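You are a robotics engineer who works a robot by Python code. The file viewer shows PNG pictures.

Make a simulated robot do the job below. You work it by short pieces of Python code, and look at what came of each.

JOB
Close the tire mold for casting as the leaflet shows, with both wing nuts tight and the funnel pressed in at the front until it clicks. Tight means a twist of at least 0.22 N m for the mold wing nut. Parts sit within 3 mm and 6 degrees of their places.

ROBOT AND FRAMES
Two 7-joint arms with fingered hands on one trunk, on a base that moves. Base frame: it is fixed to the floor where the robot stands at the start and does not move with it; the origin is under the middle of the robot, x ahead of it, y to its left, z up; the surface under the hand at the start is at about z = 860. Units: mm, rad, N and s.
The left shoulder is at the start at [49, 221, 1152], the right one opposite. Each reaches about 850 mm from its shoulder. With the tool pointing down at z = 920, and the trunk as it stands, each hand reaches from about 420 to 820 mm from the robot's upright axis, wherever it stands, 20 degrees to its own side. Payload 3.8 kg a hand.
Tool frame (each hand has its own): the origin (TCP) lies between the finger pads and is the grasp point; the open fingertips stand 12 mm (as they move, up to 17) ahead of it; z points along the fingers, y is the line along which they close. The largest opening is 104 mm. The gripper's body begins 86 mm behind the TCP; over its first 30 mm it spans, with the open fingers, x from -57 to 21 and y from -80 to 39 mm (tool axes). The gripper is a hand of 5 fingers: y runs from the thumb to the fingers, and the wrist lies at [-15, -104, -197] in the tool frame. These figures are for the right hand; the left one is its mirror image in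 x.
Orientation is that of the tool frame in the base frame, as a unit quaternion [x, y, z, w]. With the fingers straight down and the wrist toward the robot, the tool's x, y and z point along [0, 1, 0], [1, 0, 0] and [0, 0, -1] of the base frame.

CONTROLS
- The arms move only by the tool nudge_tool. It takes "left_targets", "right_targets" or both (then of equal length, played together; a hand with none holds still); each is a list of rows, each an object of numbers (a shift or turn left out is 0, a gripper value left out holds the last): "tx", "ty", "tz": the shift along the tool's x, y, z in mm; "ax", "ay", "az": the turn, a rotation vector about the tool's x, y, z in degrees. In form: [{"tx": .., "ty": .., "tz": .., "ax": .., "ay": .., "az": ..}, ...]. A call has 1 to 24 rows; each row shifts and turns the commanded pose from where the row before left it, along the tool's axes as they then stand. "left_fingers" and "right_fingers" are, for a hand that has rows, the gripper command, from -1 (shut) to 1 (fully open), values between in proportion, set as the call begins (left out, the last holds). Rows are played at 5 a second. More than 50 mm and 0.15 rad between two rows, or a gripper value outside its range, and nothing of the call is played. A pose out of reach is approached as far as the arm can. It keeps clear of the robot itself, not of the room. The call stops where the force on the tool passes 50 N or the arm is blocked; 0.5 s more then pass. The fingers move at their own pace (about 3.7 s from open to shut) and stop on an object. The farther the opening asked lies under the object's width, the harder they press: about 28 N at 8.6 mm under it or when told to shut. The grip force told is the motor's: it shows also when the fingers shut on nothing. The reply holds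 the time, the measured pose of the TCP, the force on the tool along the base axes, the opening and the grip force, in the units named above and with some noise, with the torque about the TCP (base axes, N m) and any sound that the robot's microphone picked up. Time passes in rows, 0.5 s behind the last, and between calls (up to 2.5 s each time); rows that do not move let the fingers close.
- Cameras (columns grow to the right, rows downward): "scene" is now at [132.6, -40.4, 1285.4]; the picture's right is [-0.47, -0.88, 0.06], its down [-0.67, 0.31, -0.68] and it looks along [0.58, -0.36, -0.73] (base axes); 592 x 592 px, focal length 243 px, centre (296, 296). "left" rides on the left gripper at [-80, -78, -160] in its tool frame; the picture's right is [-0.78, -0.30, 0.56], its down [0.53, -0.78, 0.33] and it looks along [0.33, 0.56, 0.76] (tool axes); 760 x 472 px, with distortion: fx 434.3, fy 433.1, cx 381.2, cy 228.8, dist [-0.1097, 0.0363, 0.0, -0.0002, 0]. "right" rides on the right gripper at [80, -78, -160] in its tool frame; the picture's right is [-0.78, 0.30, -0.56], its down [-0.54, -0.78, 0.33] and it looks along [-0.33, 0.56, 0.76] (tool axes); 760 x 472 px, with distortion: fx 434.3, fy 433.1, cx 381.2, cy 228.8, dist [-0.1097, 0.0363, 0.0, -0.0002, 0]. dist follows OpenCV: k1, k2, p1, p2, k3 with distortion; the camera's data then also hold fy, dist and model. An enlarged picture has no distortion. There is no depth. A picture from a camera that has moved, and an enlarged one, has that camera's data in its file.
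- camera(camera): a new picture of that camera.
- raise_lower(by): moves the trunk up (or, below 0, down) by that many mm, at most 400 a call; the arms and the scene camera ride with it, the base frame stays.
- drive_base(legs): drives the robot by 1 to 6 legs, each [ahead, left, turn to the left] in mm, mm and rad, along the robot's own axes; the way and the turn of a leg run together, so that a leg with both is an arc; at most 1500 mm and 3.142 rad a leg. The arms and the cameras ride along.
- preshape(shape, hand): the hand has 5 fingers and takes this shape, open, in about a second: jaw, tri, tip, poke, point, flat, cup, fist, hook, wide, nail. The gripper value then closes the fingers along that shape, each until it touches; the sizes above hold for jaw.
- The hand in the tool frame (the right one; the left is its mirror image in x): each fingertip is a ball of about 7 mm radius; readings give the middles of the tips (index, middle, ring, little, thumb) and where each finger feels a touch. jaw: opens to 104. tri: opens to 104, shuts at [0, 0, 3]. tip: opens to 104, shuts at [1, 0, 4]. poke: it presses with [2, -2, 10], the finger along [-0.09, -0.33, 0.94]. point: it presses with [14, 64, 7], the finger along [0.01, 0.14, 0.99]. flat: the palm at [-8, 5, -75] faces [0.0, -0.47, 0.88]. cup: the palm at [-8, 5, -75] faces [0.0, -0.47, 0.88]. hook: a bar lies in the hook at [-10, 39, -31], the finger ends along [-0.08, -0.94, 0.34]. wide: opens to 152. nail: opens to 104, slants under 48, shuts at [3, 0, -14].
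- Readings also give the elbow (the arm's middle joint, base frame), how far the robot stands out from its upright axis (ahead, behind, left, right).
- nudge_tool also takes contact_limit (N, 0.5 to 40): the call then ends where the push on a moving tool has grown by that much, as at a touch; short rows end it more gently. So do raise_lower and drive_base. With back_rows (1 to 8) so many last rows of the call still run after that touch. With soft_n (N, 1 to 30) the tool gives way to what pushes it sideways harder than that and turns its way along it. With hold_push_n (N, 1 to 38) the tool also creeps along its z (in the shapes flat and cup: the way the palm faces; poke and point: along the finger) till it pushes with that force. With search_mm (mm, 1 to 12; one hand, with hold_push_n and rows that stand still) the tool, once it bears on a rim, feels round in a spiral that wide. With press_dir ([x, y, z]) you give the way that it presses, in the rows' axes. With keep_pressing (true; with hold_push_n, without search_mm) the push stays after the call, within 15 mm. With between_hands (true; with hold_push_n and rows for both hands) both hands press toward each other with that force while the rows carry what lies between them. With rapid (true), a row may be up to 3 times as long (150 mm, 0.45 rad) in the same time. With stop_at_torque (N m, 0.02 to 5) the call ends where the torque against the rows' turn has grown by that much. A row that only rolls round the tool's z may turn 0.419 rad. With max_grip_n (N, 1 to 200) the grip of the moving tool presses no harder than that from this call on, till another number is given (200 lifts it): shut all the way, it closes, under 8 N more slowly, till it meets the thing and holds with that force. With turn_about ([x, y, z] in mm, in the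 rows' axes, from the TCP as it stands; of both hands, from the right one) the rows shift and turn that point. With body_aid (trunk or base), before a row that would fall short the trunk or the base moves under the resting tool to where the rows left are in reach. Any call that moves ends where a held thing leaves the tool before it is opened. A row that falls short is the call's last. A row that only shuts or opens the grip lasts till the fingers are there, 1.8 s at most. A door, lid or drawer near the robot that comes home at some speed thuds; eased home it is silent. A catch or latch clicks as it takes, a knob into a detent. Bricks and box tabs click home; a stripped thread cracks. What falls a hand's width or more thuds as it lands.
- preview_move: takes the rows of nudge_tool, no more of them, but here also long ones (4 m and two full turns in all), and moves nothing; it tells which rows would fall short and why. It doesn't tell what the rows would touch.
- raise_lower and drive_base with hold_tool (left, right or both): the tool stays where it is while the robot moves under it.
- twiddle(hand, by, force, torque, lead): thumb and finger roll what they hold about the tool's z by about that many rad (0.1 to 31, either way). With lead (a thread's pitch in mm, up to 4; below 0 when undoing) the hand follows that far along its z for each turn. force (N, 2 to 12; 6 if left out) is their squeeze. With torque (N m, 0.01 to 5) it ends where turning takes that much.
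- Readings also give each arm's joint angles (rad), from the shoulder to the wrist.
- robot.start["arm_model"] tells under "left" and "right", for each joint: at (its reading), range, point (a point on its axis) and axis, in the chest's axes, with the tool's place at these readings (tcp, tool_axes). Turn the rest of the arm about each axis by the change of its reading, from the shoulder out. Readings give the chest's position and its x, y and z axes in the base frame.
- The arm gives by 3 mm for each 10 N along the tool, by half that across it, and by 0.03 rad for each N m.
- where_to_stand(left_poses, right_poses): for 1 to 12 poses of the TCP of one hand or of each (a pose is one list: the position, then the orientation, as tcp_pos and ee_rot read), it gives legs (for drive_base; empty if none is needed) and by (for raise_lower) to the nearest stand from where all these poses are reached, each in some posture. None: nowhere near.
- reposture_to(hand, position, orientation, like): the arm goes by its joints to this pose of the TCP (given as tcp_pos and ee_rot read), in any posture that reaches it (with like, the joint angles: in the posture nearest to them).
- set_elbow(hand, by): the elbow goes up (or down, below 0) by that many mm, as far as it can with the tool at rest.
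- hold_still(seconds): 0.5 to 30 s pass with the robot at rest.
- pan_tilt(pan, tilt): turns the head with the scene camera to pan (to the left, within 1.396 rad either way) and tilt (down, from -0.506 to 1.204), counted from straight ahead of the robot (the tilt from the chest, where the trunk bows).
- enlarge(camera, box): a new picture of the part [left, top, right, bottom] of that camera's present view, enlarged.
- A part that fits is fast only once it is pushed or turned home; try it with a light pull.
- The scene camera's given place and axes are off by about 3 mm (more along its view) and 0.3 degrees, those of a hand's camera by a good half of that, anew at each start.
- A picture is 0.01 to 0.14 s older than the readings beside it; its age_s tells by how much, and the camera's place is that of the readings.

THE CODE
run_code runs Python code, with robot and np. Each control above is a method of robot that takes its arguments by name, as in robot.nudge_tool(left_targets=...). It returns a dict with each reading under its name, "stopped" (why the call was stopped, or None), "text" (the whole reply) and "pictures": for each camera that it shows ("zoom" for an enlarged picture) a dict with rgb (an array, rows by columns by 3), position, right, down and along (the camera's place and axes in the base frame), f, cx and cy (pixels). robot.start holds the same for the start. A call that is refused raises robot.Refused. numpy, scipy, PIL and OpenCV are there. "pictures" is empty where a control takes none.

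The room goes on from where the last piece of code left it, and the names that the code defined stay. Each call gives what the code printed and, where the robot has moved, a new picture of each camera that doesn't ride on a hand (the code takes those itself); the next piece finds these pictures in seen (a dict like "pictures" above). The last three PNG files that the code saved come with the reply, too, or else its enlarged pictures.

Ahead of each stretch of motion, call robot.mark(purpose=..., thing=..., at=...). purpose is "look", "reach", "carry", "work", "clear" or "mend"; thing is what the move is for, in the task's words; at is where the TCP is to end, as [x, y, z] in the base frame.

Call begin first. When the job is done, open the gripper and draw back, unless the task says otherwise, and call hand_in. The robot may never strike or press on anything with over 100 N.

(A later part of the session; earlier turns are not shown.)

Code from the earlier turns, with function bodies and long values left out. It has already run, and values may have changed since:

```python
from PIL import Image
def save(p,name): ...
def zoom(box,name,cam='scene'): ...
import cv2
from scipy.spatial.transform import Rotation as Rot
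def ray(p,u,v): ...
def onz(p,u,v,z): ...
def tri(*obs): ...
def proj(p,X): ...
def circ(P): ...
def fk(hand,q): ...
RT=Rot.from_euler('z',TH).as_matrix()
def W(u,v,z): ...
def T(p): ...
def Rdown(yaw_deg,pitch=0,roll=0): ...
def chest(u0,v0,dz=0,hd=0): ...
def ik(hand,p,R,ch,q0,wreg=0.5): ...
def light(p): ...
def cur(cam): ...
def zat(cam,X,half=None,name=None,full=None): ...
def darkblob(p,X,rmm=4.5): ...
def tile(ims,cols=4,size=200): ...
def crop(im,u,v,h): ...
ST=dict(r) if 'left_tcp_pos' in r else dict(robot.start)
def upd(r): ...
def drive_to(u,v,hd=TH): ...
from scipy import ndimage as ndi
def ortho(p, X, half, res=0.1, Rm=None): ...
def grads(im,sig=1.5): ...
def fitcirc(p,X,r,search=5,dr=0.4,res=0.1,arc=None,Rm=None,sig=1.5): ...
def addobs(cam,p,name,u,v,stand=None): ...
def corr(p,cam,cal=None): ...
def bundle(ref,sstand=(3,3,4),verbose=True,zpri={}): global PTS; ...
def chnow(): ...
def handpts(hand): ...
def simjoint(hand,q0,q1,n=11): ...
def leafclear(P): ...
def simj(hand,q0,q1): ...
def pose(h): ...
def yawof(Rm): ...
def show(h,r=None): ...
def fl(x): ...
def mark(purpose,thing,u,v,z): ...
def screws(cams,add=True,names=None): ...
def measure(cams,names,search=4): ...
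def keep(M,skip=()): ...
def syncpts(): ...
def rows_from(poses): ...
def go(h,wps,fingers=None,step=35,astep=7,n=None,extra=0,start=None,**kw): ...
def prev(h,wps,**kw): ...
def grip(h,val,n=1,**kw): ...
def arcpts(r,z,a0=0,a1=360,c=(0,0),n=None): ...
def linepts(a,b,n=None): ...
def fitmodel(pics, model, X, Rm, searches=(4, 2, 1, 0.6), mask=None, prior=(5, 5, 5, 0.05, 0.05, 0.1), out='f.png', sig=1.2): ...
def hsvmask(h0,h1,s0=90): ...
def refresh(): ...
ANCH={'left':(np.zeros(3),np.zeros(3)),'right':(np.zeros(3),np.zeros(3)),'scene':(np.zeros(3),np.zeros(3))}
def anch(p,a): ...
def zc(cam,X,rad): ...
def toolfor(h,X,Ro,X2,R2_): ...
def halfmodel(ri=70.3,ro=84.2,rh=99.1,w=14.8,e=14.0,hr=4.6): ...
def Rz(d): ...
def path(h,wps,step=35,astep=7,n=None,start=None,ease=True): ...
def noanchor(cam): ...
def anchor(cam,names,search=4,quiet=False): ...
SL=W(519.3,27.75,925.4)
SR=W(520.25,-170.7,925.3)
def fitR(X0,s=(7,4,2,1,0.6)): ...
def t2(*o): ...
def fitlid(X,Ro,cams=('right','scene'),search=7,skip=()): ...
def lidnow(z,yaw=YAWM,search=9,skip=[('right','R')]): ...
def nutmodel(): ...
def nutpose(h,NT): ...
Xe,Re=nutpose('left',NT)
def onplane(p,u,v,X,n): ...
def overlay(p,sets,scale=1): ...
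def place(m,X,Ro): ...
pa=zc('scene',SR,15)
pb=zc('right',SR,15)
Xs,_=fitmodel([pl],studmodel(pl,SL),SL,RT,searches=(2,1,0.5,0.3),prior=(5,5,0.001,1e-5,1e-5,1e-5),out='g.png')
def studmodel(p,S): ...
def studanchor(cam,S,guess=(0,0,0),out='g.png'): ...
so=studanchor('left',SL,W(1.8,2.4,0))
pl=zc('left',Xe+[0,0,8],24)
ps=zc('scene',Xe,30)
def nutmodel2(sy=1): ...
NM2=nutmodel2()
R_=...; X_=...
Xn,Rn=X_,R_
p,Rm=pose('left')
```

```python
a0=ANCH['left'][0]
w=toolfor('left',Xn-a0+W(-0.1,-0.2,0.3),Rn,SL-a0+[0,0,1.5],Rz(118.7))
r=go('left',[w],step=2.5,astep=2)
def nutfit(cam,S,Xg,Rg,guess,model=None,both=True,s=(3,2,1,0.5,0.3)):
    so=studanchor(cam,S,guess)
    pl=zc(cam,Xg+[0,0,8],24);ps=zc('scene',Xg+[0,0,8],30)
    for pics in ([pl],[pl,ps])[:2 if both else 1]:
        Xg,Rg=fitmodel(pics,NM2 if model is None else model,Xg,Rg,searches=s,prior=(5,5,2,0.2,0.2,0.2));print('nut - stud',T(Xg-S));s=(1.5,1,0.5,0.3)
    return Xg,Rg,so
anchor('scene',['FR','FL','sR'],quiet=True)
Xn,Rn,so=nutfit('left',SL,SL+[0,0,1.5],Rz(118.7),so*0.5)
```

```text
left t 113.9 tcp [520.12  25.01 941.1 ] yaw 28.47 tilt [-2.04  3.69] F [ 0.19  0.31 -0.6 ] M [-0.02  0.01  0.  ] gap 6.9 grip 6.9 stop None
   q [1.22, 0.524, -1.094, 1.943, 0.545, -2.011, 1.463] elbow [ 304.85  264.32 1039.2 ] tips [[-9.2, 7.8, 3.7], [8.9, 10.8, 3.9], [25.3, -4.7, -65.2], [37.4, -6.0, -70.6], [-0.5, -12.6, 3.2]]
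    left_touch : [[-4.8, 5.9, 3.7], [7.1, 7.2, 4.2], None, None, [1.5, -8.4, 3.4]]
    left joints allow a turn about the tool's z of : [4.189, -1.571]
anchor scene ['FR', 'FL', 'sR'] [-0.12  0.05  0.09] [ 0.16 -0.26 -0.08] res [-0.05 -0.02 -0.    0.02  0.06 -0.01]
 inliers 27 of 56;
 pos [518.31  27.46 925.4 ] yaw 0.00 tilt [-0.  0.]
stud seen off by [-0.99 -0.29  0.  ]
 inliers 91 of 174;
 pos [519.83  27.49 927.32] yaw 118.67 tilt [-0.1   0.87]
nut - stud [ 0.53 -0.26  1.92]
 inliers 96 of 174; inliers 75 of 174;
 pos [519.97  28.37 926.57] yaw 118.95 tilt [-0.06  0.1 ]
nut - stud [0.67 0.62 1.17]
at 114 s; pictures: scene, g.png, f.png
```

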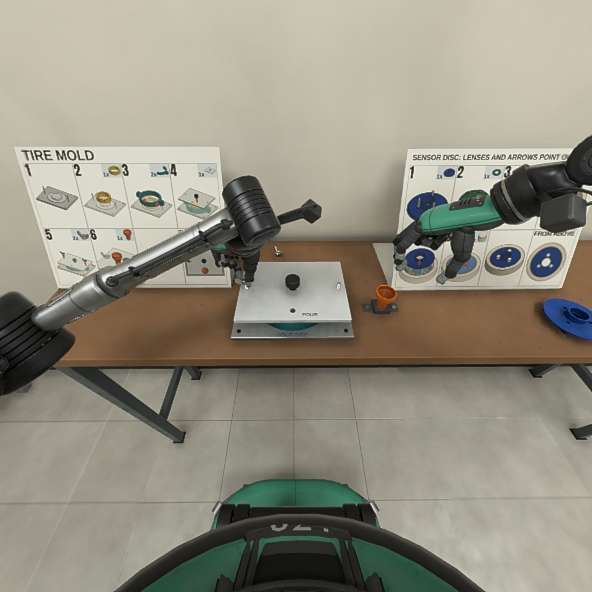

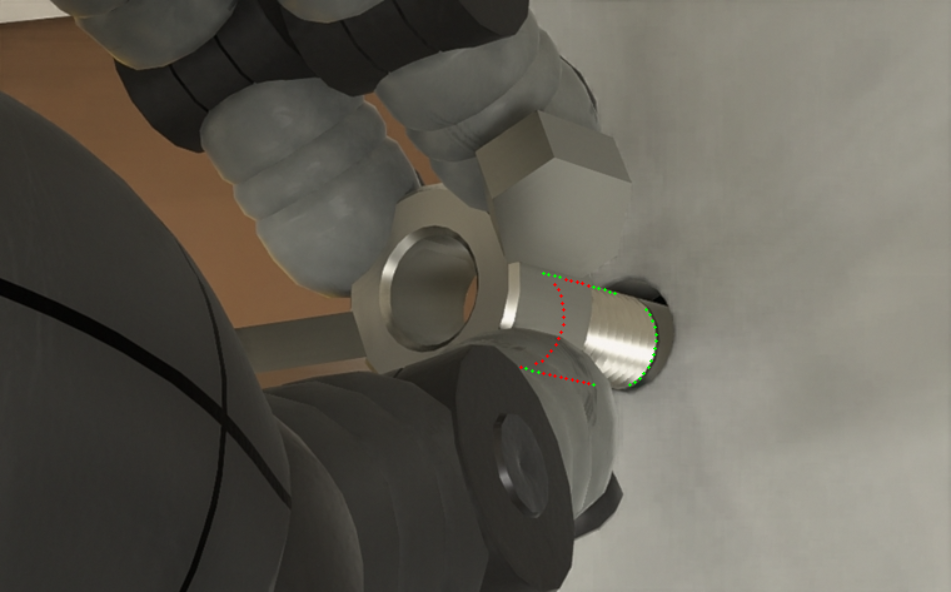

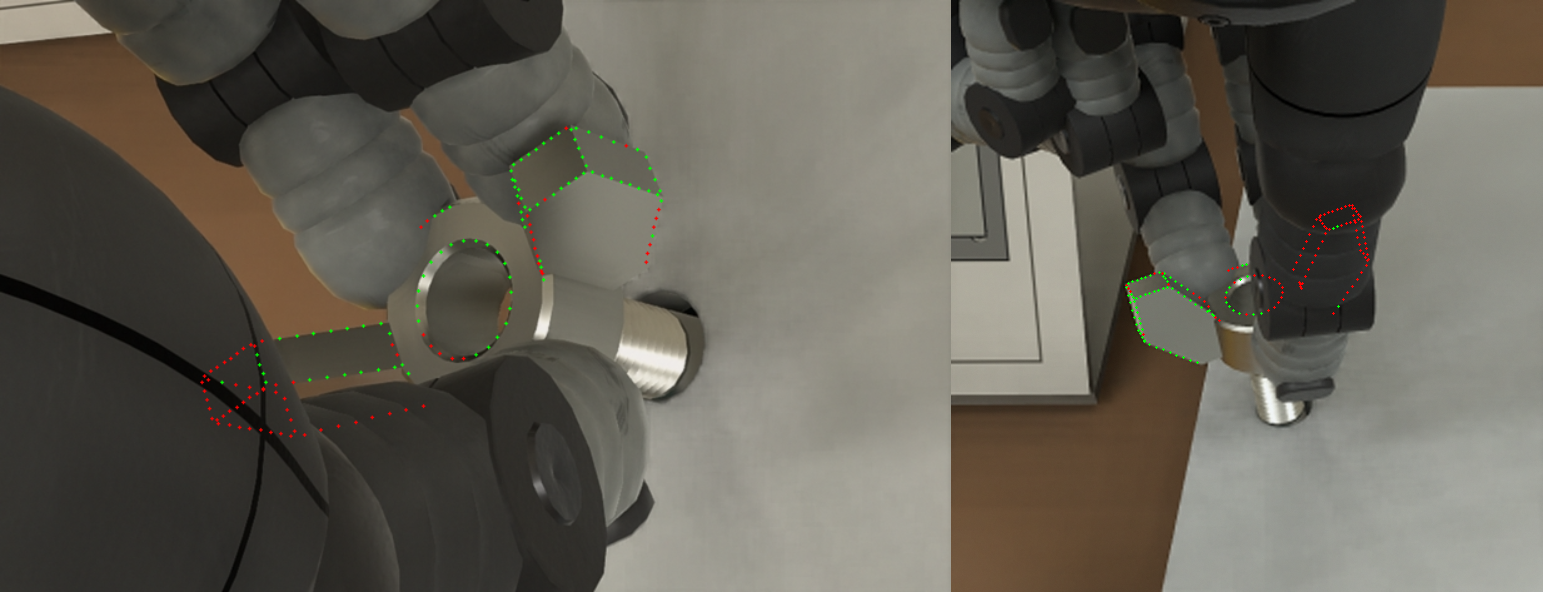

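```python
p0,R0_=pose('left')
poses=[(p0,R0_)]+[(p0+W(-0.3,-0.2,-z),R0_) for z in (1,2,3,4,5,6,7.5,9,10.5,12)]
r=upd(robot.nudge_tool(left_targets=rows_from(poses),contact_limit=2.0));show('left',r)
dz=pose('left')[0][2]-p0[2]
anchor('scene',['FR','FL','sR'],quiet=True)
pl=zc('left',Xn+[0,0,8+dz],24);ps=zc('scene',Xn+[0,0,8+dz],30)
Xn,Rn=fitmodel([pl,ps],NM2,Xn+[0,0,dz],Rn,searches=(3,2,1,0.5,0.3),prior=(5,5,2,0.2,0.2,0.2));print('nut - stud',T(Xn-SL))
```

```text
left t 116.3 tcp [519.71  23.28 930.  ] yaw 28.38 tilt [-1.82  3.62] F [-1.25  1.51  0.3 ] M [-0.01 -0.02  0.01] gap 6.5 grip 7.7 stop None
   q [1.353, 0.578, -1.267, 1.941, 0.67, -1.92, 1.585] elbow [ 309.77  276.75 1069.3 ] tips [[-8.1, 9.1, 4.0], [8.9, 10.8, 3.9], [25.3, -4.7, -65.2], [37.4, -6.0, -70.6], [-0.5, -12.6, 3.2]]
    left_touch : [[-4.0, 5.9, 3.5], [6.6, 6.7, 4.4], None, None, [1.6, -8.0, 3.6]]
    left joints allow a turn about the tool's z of : [4.189, -1.571]
anchor scene ['FR', 'FL', 'sR'] [-0.15  0.11  0.08] [-0.01 -0.16  0.18] res [-0.03 -0.    0.    0.02  0.03 -0.02]
 inliers 60 of 174; inliers 53 of 174;
 pos [521.35  28.99 915.02] yaw 123.60 tilt [-2.01 -0.5 ]
nut - stud [  2.05   1.24 -10.38]
at 116 s; pictures: scene, f.png
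```

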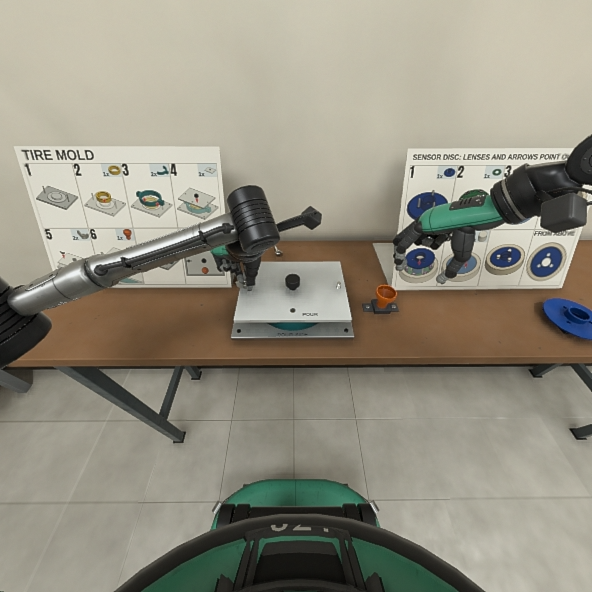

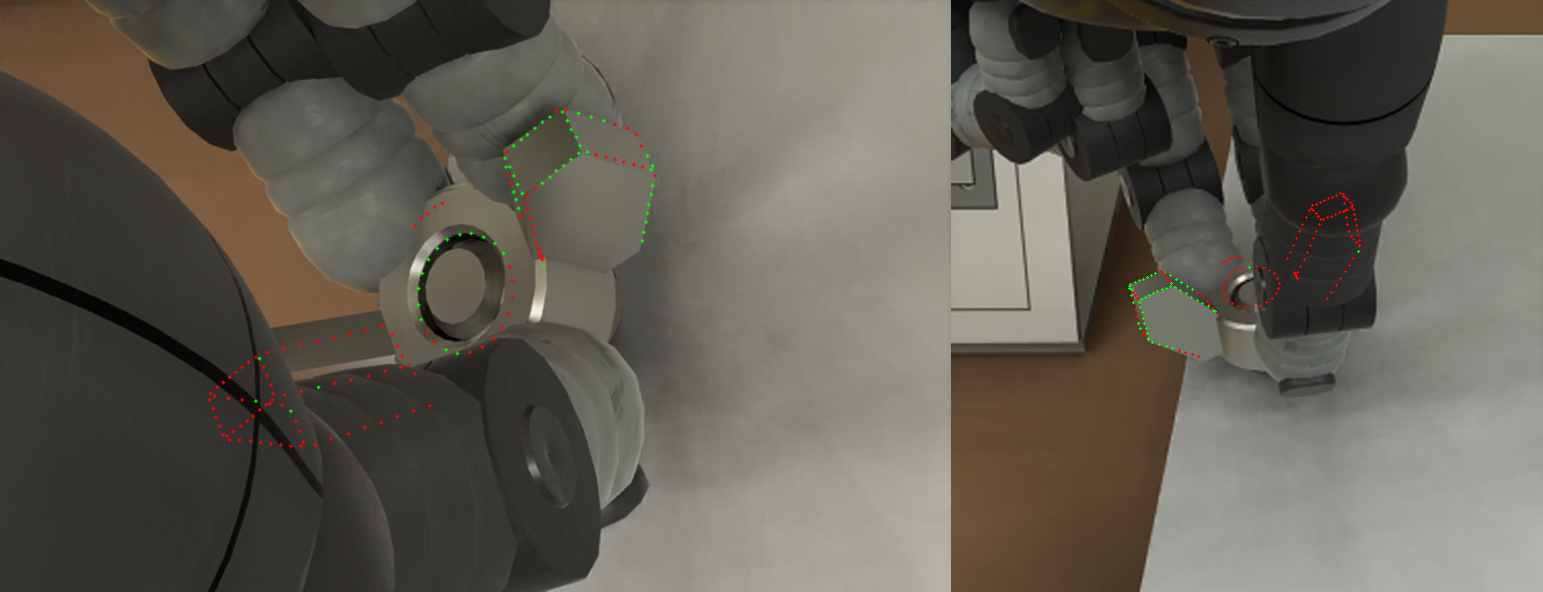

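```python
p0,R0_=pose('left')
poses=[(p0,R0_)]+[(p0+W(-0.2,0.5,-z),R0_) for z in (1,2,3,4,5,6,7)]
r=upd(robot.nudge_tool(left_targets=rows_from(poses),contact_limit=2.5));show('left',r)
def topanchor(cam,S):
    noanchor(cam);p=zc(cam,S,12);Xc,rr,sc,v=fitcirc(p,S,2.95,search=3.5,dr=0.1)
    d=S-p['position'];d/=np.linalg.norm(d);e=S-Xc;ANCH[cam]=(e-d*(e@d),np.zeros(3));print('stud top seen off by',T(Xc-S),round(sc,1));return Xc-S
def nuton(cam,S,z,yaw,sy=1,out='f.png'):
    if cam!='scene': topanchor(cam,S)
    pl=zc(cam,S+[0,0,0],26)
    X,Ro=fitmodel([pl],nutmodel2(sy),np.array([S[0],S[1],z]),Rz(yaw),searches=(2,1,0.5,0.3),prior=(0.05,0.05,5,0.01,0.01,0.3),out=out);return X,Ro
Xn,Rn=nuton('left',SL,pose('left')[0][2]-14.3,119)
```

```text
left t 117.6 tcp [519.49  23.51 929.5 ] yaw 28.38 tilt [-1.82  3.62] F [-1.27  0.84  1.4 ] M [0.04 0.02 0.05] gap 6.5 grip 10.2 stop stopped in row 4 (left hand): the force on the tool changed by as much as was asked; the commanded pose now lies on the row's line, as far along as the tool got
   q [1.351, 0.579, -1.267, 1.943, 0.668, -1.92, 1.585] elbow [ 309.77  276.75 1069.3 ] tips [[-7.7, 8.6, 4.4], [7.7, 11.2, 3.5], [25.3, -4.7, -65.2], [37.4, -6.0, -70.6], [-0.5, -12.6, 3.2]]
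    left_touch : [[-5.7, 6.2, 3.3], [6.1, 6.9, 3.9], None, None, [1.3, -7.6, 2.8]]
    left joints allow a turn about the tool's z of : [4.189, -1.571]
    stopped in row 4 (left hand) : the force on the tool changed by as much as was asked; the commanded pose now lies on the row's line, as far along as the tool got
stud top seen off by [0.38 0.43 0.  ] 6.3
 inliers 86 of 174;
 pos [519.32  27.75 915.03] yaw 119.75 tilt [ 0.14 -0.04]
at 118 s; pictures: scene, f.png
```

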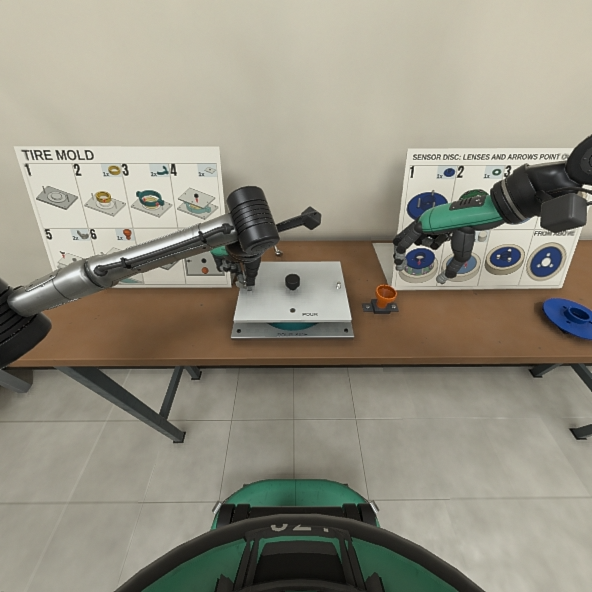

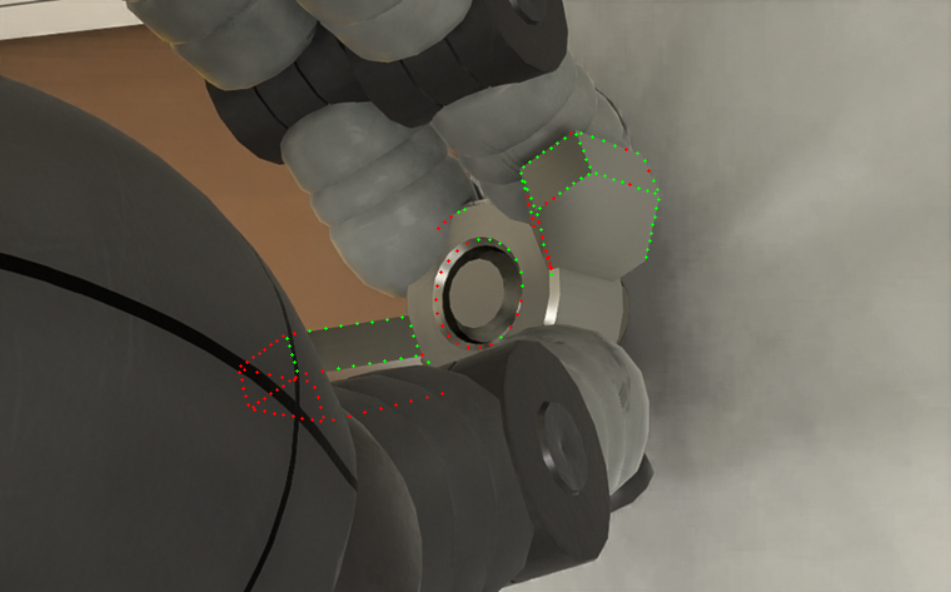

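```python
def turnrows(h,C_,deg,dz=0,astep=8.4,start=None):
    p,Rm=start or pose(h);n=int(np.ceil(abs(deg)/astep));P=[]
    for k in range(n+1):
        D=Rot.from_euler('z',deg*k/n,degrees=True).as_matrix();P.append((C_+D@(p-C_)+[0,0,dz*k/n],D@Rm))
    return rows_from(P),P[-1]
mark('work','left wing nut',*T(SL+[0,0,3]))
Cx=SL+W(0.0,0.6,0)
rows,_=turnrows('left',Cx,-180,-0.6)
print(robot.preview_move(left_targets=rows)['text'])
pd=fl(pose('left')[1].T@np.array([0,0,-1.]))
r=upd(robot.nudge_tool(left_targets=rows,hold_push_n=3,press_dir=pd,stop_at_torque=0.2));show('left',r)
save(cur('left'),'a.png')
Xn,Rn=nuton('left',SL,914.4,yawof(pose('left')[1])+91.3)
```

```text
every row is in reach
left fingertips at the last pose, as now bent (base frame): [[475.0, -181.0, 923.0], [473.0, -197.0, 924.0], [491.0, -208.0, 994.0], [492.0, -220.0, 1001.0], [497.0, -188.0, 925.0]]
left t 122.4 tcp [518.12  28.83 928.1 ] yaw -151.65 tilt [ 1.35 -4.31] F [-0.31 -4.55  3.2 ] M [-0.07  0.02  0.  ] gap 7.2 grip 9.7 stop None
   q [1.41, 0.463, -1.136, 1.159, 1.866, -1.916, -1.89] elbow [ 331.18  246.56 1085.4 ] tips [[-8.8, 9.1, 3.4], [8.0, 13.3, 4.4], [25.3, -4.7, -65.2], [37.4, -6.0, -70.6], [0.5, -12.1, 3.0]]
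    left_touch : [[-6.1, 5.1, 3.7], [6.2, 9.0, 4.0], None, None, [2.5, -7.0, 3.3]]
    left joints allow a turn about the tool's z of : [1.222, -4.538]
stud top seen off by [-2.17 -1.32  0.  ] 10.5
 inliers 105 of 174;
 pos [519.31  27.75 914.89] yaw -62.69 tilt [0.27 0.65]
at 122 s; pictures: scene, a.png, f.png
```

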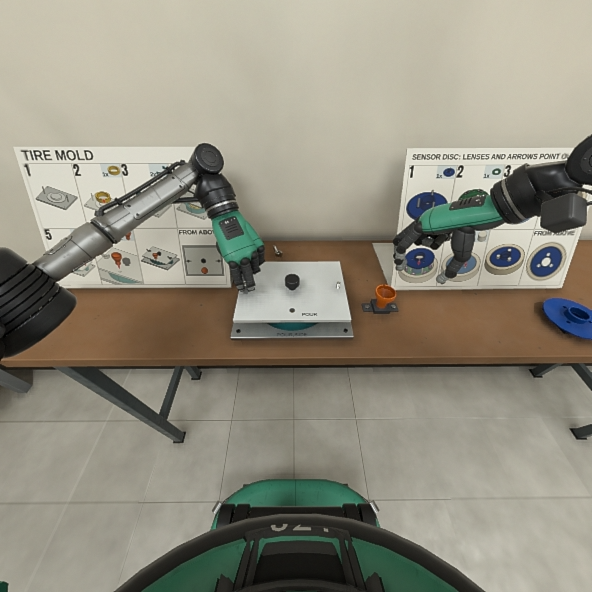

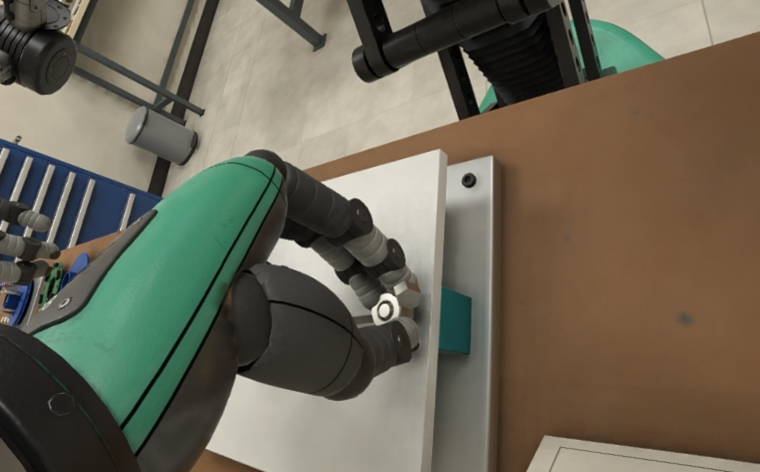

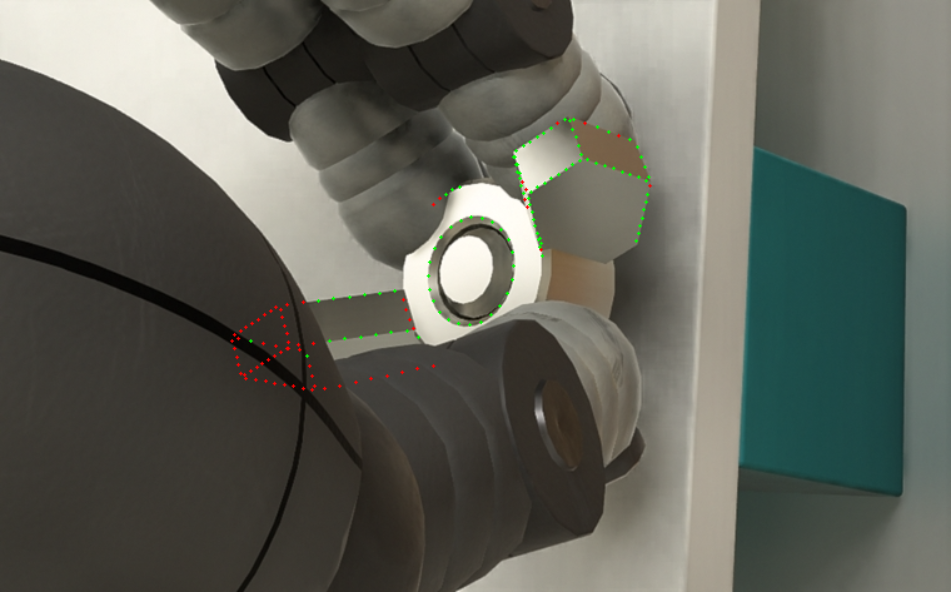

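```python
r=grip('left',-0.5)
p0,R0_=pose('left')
mark('reach','left wing nut (its wing)',*T(SL+W(0,16,10)))
wps=[(p0+[0,0,26],R0_),(SL+W(0,10,40),Rdown(-50))]
r=go('left',wps,step=14,astep=8.3)
r=upd(robot.preshape(shape='poke',hand='left'));show('left',r)
save(cur('left'),'a.png')
anchor('scene',['FR','FL','sR','sL'],quiet=True)
Xn,Rn=nuton('scene',SL,914.4,117.3,out='g.png')
Xn,Rn=nuton('left',SL,914.4,117.3)
```

```text
left t 125.0 tcp [518.34  28.38 928.  ] yaw -151.73 tilt [ 1.45 -4.71] F [ 0.59  0.39 -0.7 ] M [ 0.03 -0.01  0.  ] gap 25.3 grip 0.1 stop None
   q [1.408, 0.459, -1.133, 1.157, 1.864, -1.915, -1.894] elbow [ 330.35  244.3  1084.1 ] tips [[-9.2, 20.5, 4.3], [8.7, 20.9, 3.6], [25.2, -7.6, -56.6], [36.2, -9.6, -63.5], [-0.4, -21.4, 3.2]]
    left_mean force : [-0.38, -0.07, 0.34]
    right_mean force : [0.04, -0.12, 0.07]
    left joints allow a turn about the tool's z of : [1.222, -4.538]
left t 128.7 tcp [518.84  41.07 964.3 ] yaw -49.58 tilt [-0.05  0.92] F [ 0.15  0.4  -0.1 ] M [-0.02  0.05  0.  ] gap 25.3 grip 0.0 stop None
   q [1.457, 0.991, -1.25, 1.946, 1.431, -1.091, 0.07] elbow [ 244.14  368.99 1115.6 ] tips [[-9.2, 20.5, 4.3], [8.7, 20.9, 3.6], [25.2, -7.6, -56.6], [35.9, -9.4, -61.1], [-0.4, -21.4, 3.2]]
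    left joints allow a turn about the tool's z of : [2.967, -2.967]
left t 130.3 tcp [518.71  41.34 964.4 ] yaw -49.70 tilt [0.11 0.89] F [-0.53  0.19  0.3 ] M [-0.01 -0.    0.04] gap 0.1 grip 0.1 stop None
   q [1.457, 0.991, -1.25, 1.946, 1.433, -1.091, 0.068] elbow [ 244.14  368.99 1115.6 ] tips [[-1.9, 4.9, 3.5], [8.7, -3.0, -44.9], [25.3, -6.7, -50.3], [39.2, -8.7, -55.3], [-9.8, 0.4, -37.2]]
anchor scene ['FR', 'FL', 'sR', 'sL'] [-0.07  0.19  0.03] [-0.37 -0.1   0.12] res [-0.04 -0.   -0.01 -0.04  0.06 -0.03 -0.01  0.07]
 inliers 136 of 174;
 pos [519.3   27.75 914.8 ] yaw 116.80 tilt [-0.73 -0.  ]
stud top seen off by [ 0.28 -0.97  0.  ] 4.4
 inliers 144 of 174;
 pos [519.3   27.75 915.17] yaw 116.79 tilt [-1.08  0.18]
at 130 s; pictures: scene, a.png, g.png, f.png
```

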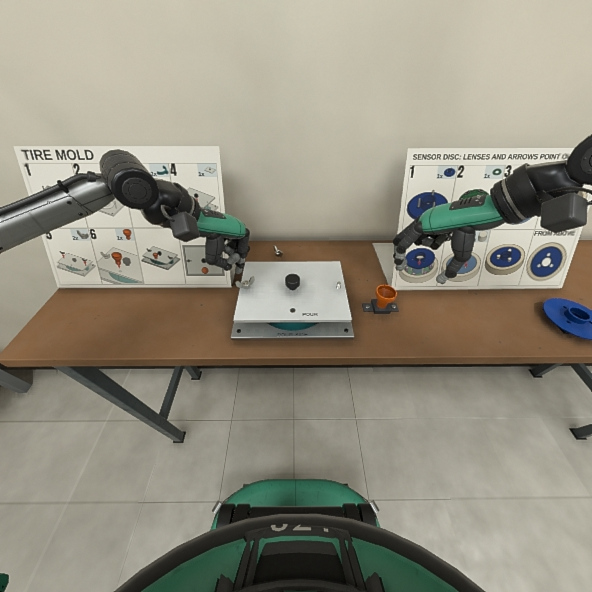

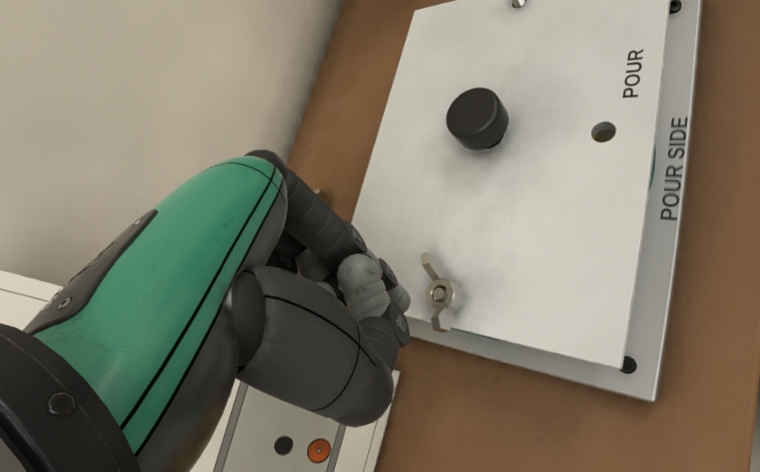

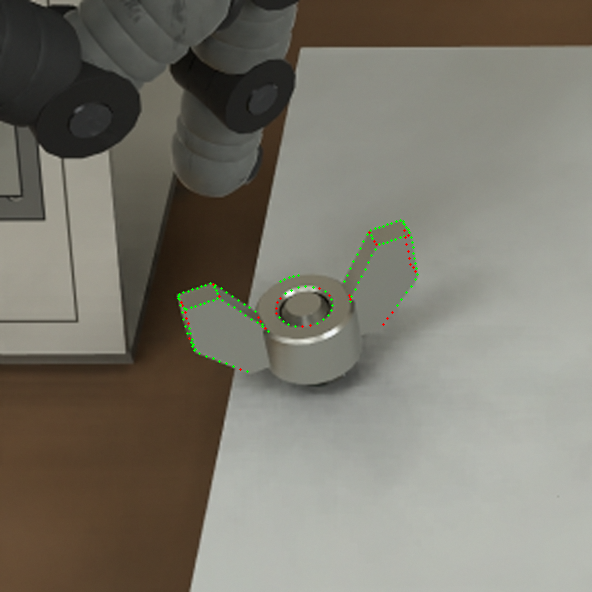

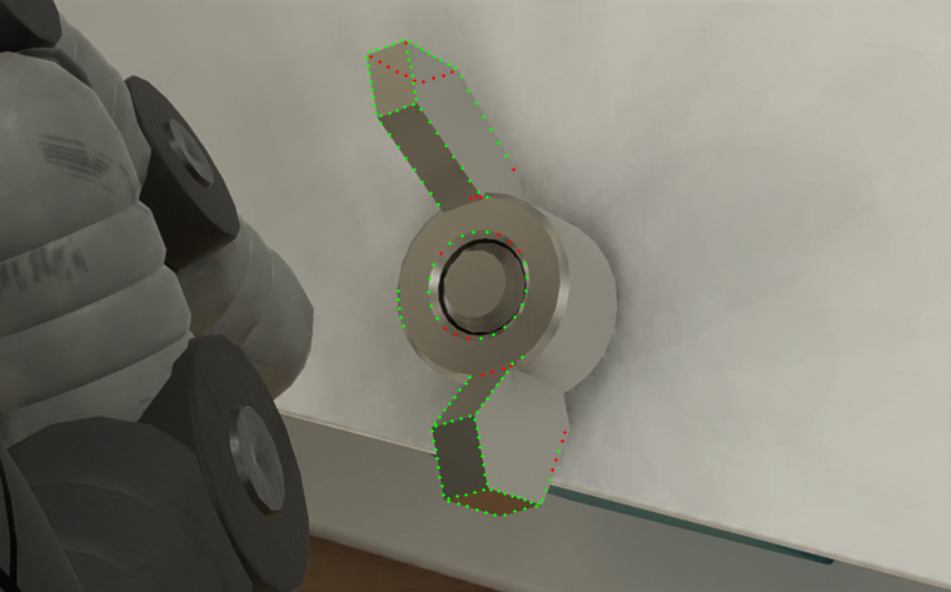

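```python
def tipoff(h): return np.array(ST[h+'_fingertips'][0])
def spinposes(h,C_,angs,zs,r_=16,Rm=None,tip=None):
    tip=TIP[h] if tip is None else tip
    return [(np.array([C_[0],C_[1],z])+W(r_*np.cos(np.radians(a)),r_*np.sin(np.radians(a)),0)-Rm@tip,Rm) for a,z in zip(angs,zs)]
TIP={'left':np.array([-1.9,4.6,3.5]),'right':np.array([1.9,4.6,3.5])}
RS=Rdown(-50);Cx=SL+W(0.1,-0.4,0)
mark('work','left wing nut',*T(SL+[0,0,6]))
angs=[45,40,35,30]+list(np.arange(0,-391,-30));zs=[953,944,936,930]+list(np.linspace(930,929,14))
r=upd(robot.nudge_tool(left_targets=rows_from([pose('left')]+spinposes('left',Cx,angs,zs,Rm=RS)),contact_limit=8));show('left',r)
def tipang(h,C_):
    p,Rm=pose(h);t=T(p+Rm@tipoff(h)-C_);print('tip r %.1f ang %.1f z %.1f'%(np.hypot(*t[:2]),np.degrees(np.arctan2(t[1],t[0])),t[2]+C_[2]));return np.degrees(np.arctan2(t[1],t[0]))
a=tipang('left',SL)
save(zc('scene',SL,30),'a.png');noanchor('left');save(zc('left',SL,30),'b.png')
```

```text
left t 136.8 tcp [532.81  25.94 931.6 ] yaw -50.17 tilt [0.17 0.38] F [1.16 2.96 0.5 ] M [0.02 0.01 0.  ] gap 0.1 grip 0.0 stop None
   q [1.405, 0.925, -1.279, 1.881, 1.374, -1.031, 0.058] elbow [ 259.61  356.33 1101.8 ] tips [[-1.4, 2.8, 3.4], [10.1, -4.2, -46.8], [24.9, -6.6, -55.1], [36.9, -8.1, -62.4], [-6.1, -2.5, -40.5]]
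    left_touch : [[-8.2, 5.7, -4.3], None, None, None, None]
    left joints allow a turn about the tool's z of : [2.793, -2.967]
tip r 15.0 ang -18.8 z 928.2
at 137 s; pictures: scene, a.png, b.png
```

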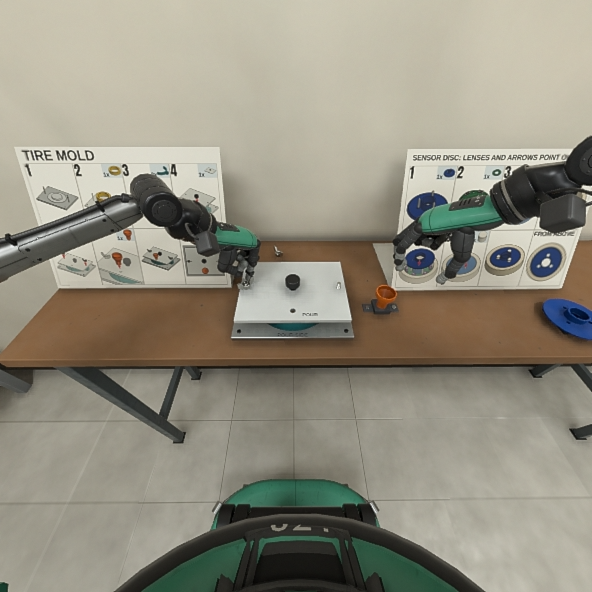

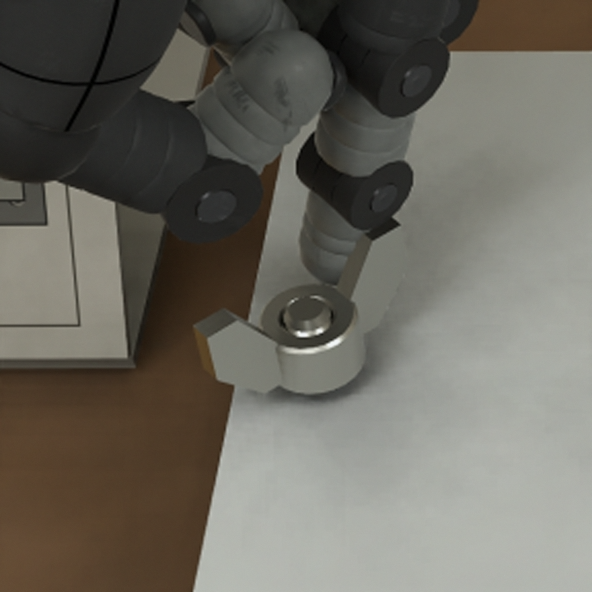

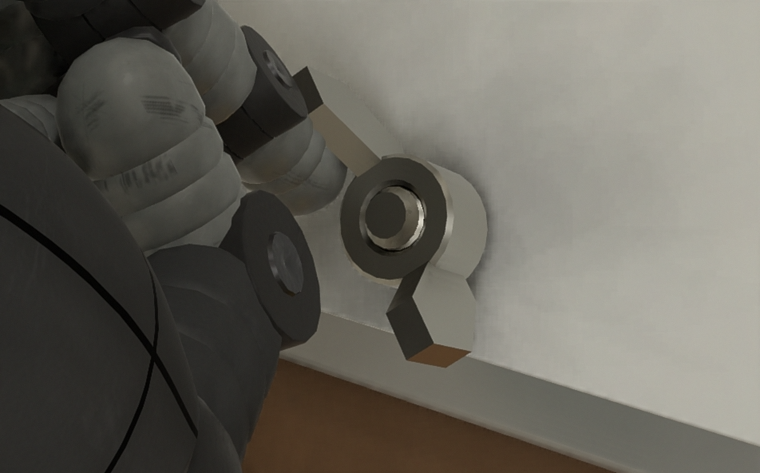

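```python
anchor('scene',['FR','FL','sR','sL'],quiet=True)
Xn,Rn=nuton('scene',SL,913.4,130,out='g.png')
Xn,Rn=nuton('left',SL,913.4,130)
```

```text
anchor scene ['FR', 'FL', 'sR', 'sL'] [-0.1   0.14  0.1 ] [-0.13 -0.2   0.09] res [-0.04 -0.   -0.   -0.01  0.05 -0.02 -0.01  0.03]
 inliers 113 of 174;
 pos [519.3   27.76 913.61] yaw 132.92 tilt [-0.63 -0.12]
stud top seen off by [-0.05 -2.55  0.  ] 4.5
 inliers 130 of 174;
 pos [519.29  27.73 913.88] yaw 132.89 tilt [-0.99  0.15]
at 137 s; pictures: g.png, f.png
```

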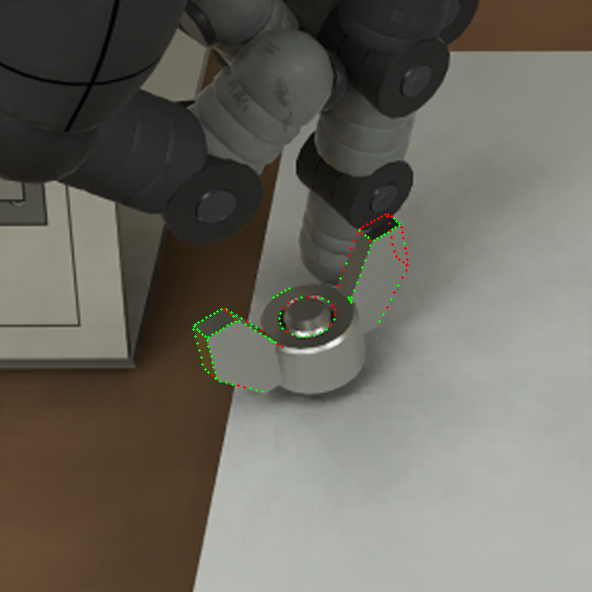

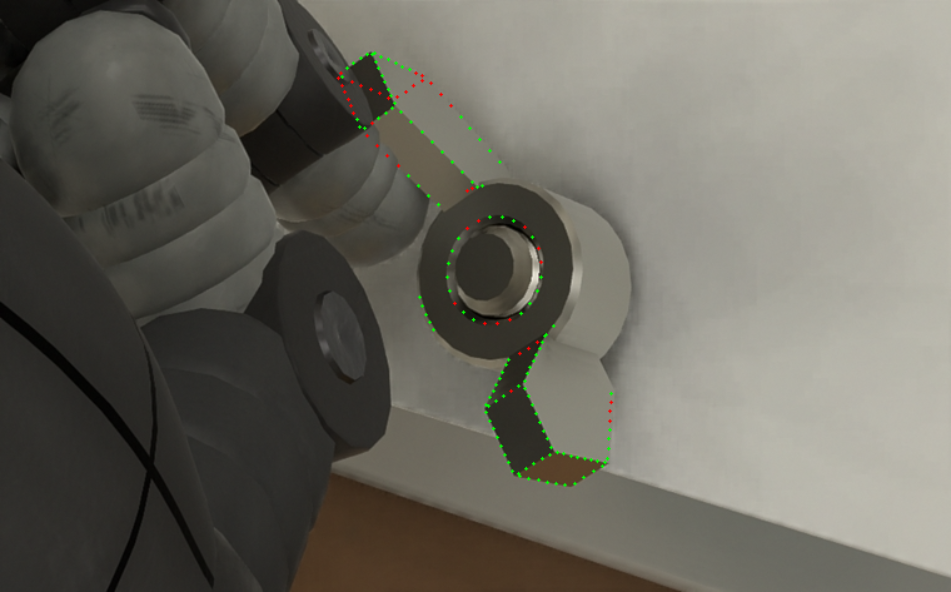

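```python
def spin(h,a0,turns,Rm,r_=16,da=30,**kw):
    n=int(round(turns*360/da));angs=a0-da*np.arange(n+1);zs=930+1.25*(angs-a0)/360
    r=upd(robot.nudge_tool(**{h+'_targets':rows_from(spinposes(h,SL,angs,zs,r_,Rm=Rm))},**kw));show(h,r);return r
r=spin('left',-30,2,RS);a=tipang('left',SL)
anchor('scene',['FR','FL','sR','sL'],quiet=True)
Xn,Rn=nuton('scene',SL,911.1,132,out='g.png')
Xn,Rn=nuton('left',SL,911.3,132)
```

```text
left t 142.1 tcp [533.46  25.25 932.2 ] yaw -50.04 tilt [0. 0.] F [ 0.97 -0.43  4.6 ] M [0.02 0.03 0.02] gap 0.1 grip 0.2 stop None
   q [1.415, 0.925, -1.295, 1.878, 1.381, -1.016, 0.061] elbow [ 258.32  358.15 1103.4 ] tips [[-4.1, -9.3, -0.5], [10.1, -4.2, -46.8], [24.9, -6.6, -55.1], [36.9, -8.1, -62.4], [-6.1, -3.4, -41.0]]
    left_touch : [[-6.3, -8.2, 6.9], None, None, None, None]
    left joints allow a turn about the tool's z of : [2.793, -2.967]
tip r 5.4 ang 21.6 z 932.7
anchor scene ['FR', 'FL', 'sR', 'sL'] [-0.34  0.27  0.31] [-0.04 -0.28  0.51] res [-0.02  0.01  0.03 -0.    0.04 -0.02 -0.04  0.01]
 inliers 34 of 174;
 pos [519.3   27.75 910.21] yaw 130.37 tilt [6.87 1.85]
stud top seen off by [-3.22 -0.7   0.  ] 3.5
 inliers 21 of 174;
 pos [519.3   27.75 912.45] yaw 133.92 tilt [-1.44  2.72]
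at 142 s; pictures: scene, g.png, f.png
```

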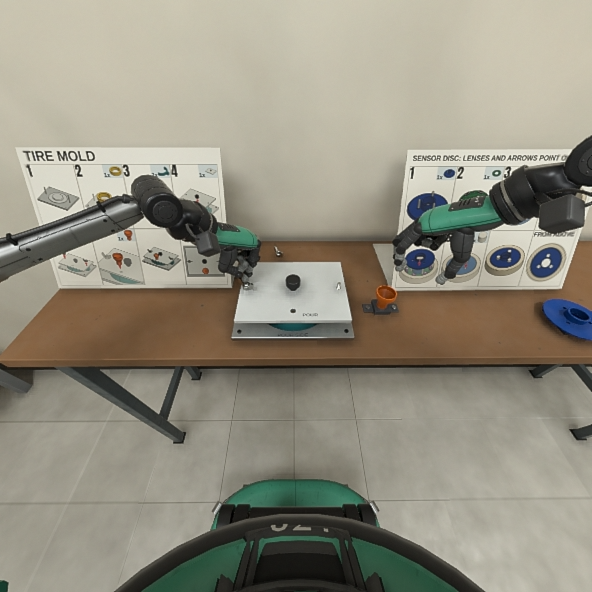

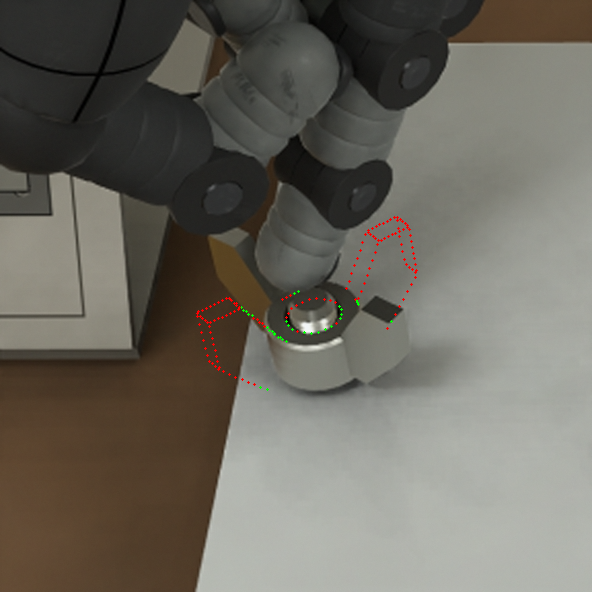

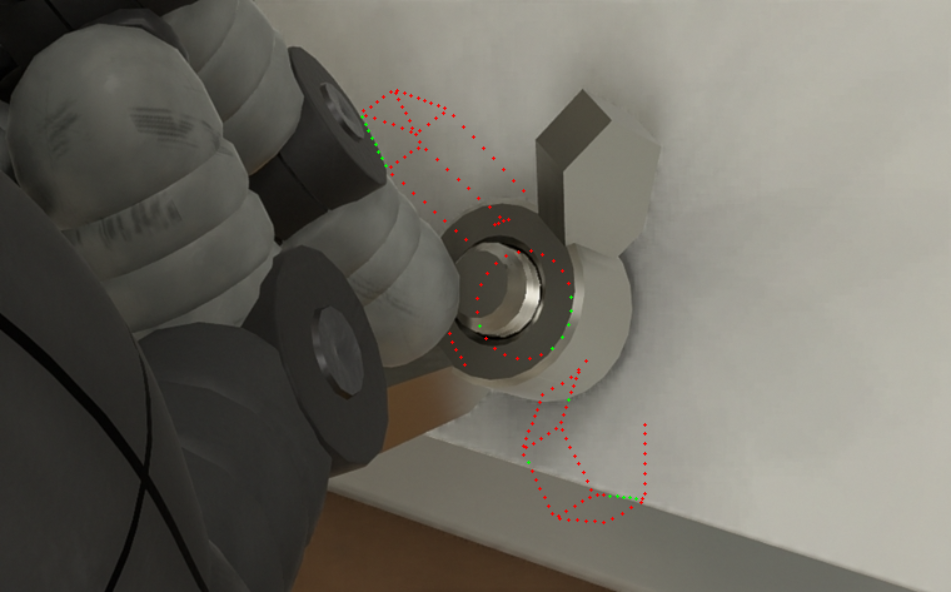

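```python
mark('mend','left wing nut (finger slid off its wing)',*T(SL+[0,0,28]))
p0,R0_=pose('left')
r=go('left',[(p0+[0,0,15],R0_),(SL+[0,0,30],Rdown(-38))],step=12)
r=upd(robot.preshape(shape='tri',hand='left'));show('left',r)
anchor('scene',['FR','FL','sR','sL'],quiet=True)
def nutsearch(cam,S,z,yaws=range(0,180,4),out='f.png'):
    if cam!='scene': topanchor(cam,S)
    p=zc(cam,S,27);gx,gy=grads(p['rgb'],2.5);best=(-1,)
    for zz in (z-1,z,z+1):
      for y in yaws:
        Ro=Rz(y);sy=1 if (p['position']-S)@Ro[:,1]>0 else -1;m=nutmodel2(sy);X=np.array([S[0],S[1],zz])
        Pw=place(m,X,Ro);uv=proj(p,Pw);t=proj(p,Pw+0.1*m[:,3:]@Ro.T)-uv;t/=np.linalg.norm(t,axis=1)[:,None]
        a=ndi.map_coordinates(gx.sum(2),[uv[:,1],uv[:,0]],order=1);b=ndi.map_coordinates(gy.sum(2),[uv[:,1],uv[:,0]],order=1)
        sc=np.sqrt(np.maximum(np.abs(-a*t[:,1]+b*t[:,0])-2*np.abs(a*t[:,0]+b*t[:,1]),0)).mean()
        if sc>best[0]: best=(sc,y,zz,sy)
    X,Ro=fitmodel([p],nutmodel2(best[3]),np.array([S[0],S[1],best[2]]),Rz(best[1]),searches=(1.2,0.6,0.3),prior=(0.05,0.05,5,0.004,0.004,0.3),out=out)
    Rt=RT.T@Ro;return X[2],np.degrees(np.arctan2(Rt[1,0],Rt[0,0]))
zn,yn=nutsearch('scene',SL,912.6,out='g.png');zn2,yn2=nutsearch('left',SL,912.8)
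```

```text
left t 143.4 tcp [518.62  27.52 953.6 ] yaw -38.03 tilt [ 0.14 -0.18] F [ 0.05  0.13 -1.1 ] M [-0.01  0.03  0.02] gap 0.1 grip 0.0 stop None
   q [1.443, 0.969, -1.283, 2.011, 1.23, -1.091, 0.396] elbow [ 252.43  364.9  1111.5 ] tips [[-2.2, 0.4, 3.5], [10.1, -4.2, -46.8], [24.9, -6.6, -55.1], [36.9, -8.1, -62.4], [-5.8, -2.9, -40.9]]
    left joints allow a turn about the tool's z of : [3.142, -2.967]
left t 144.3 tcp [518.57  27.38 953.4 ] yaw -38.14 tilt [-0.09 -0.07] F [0.24 0.66 0.  ] M [ 0.    0.   -0.01] gap 94.4 grip 0.0 stop None
   q [1.443, 0.967, -1.283, 2.009, 1.234, -1.091, 0.394] elbow [ 249.86  364.26 1111.5 ] tips [[-7.6, 55.8, 3.6], [9.3, 53.7, 4.4], [24.9, -6.6, -55.1], [36.0, -7.6, -62.3], [-0.7, -55.9, 2.9]]
anchor scene ['FR', 'FL', 'sR', 'sL'] [ 0.51 -0.44  0.12] [ 2.55  0.08 -2.04] res [ 0.01  0.03 -0.12  0.79 -0.23 -0.02  1.39 -2.09]
 inliers 126 of 174;
 pos [519.5   27.32 912.8 ] yaw 57.33 tilt [-0.41 -0.19]
stud top seen off by [-3.   -3.35  0.  ] 2.4
 inliers 39 of 174;
 pos [519.3   27.76 912.7 ] yaw 58.90 tilt [-0.89  2.01]
at 153 s; pictures: scene, g.png, f.png
```

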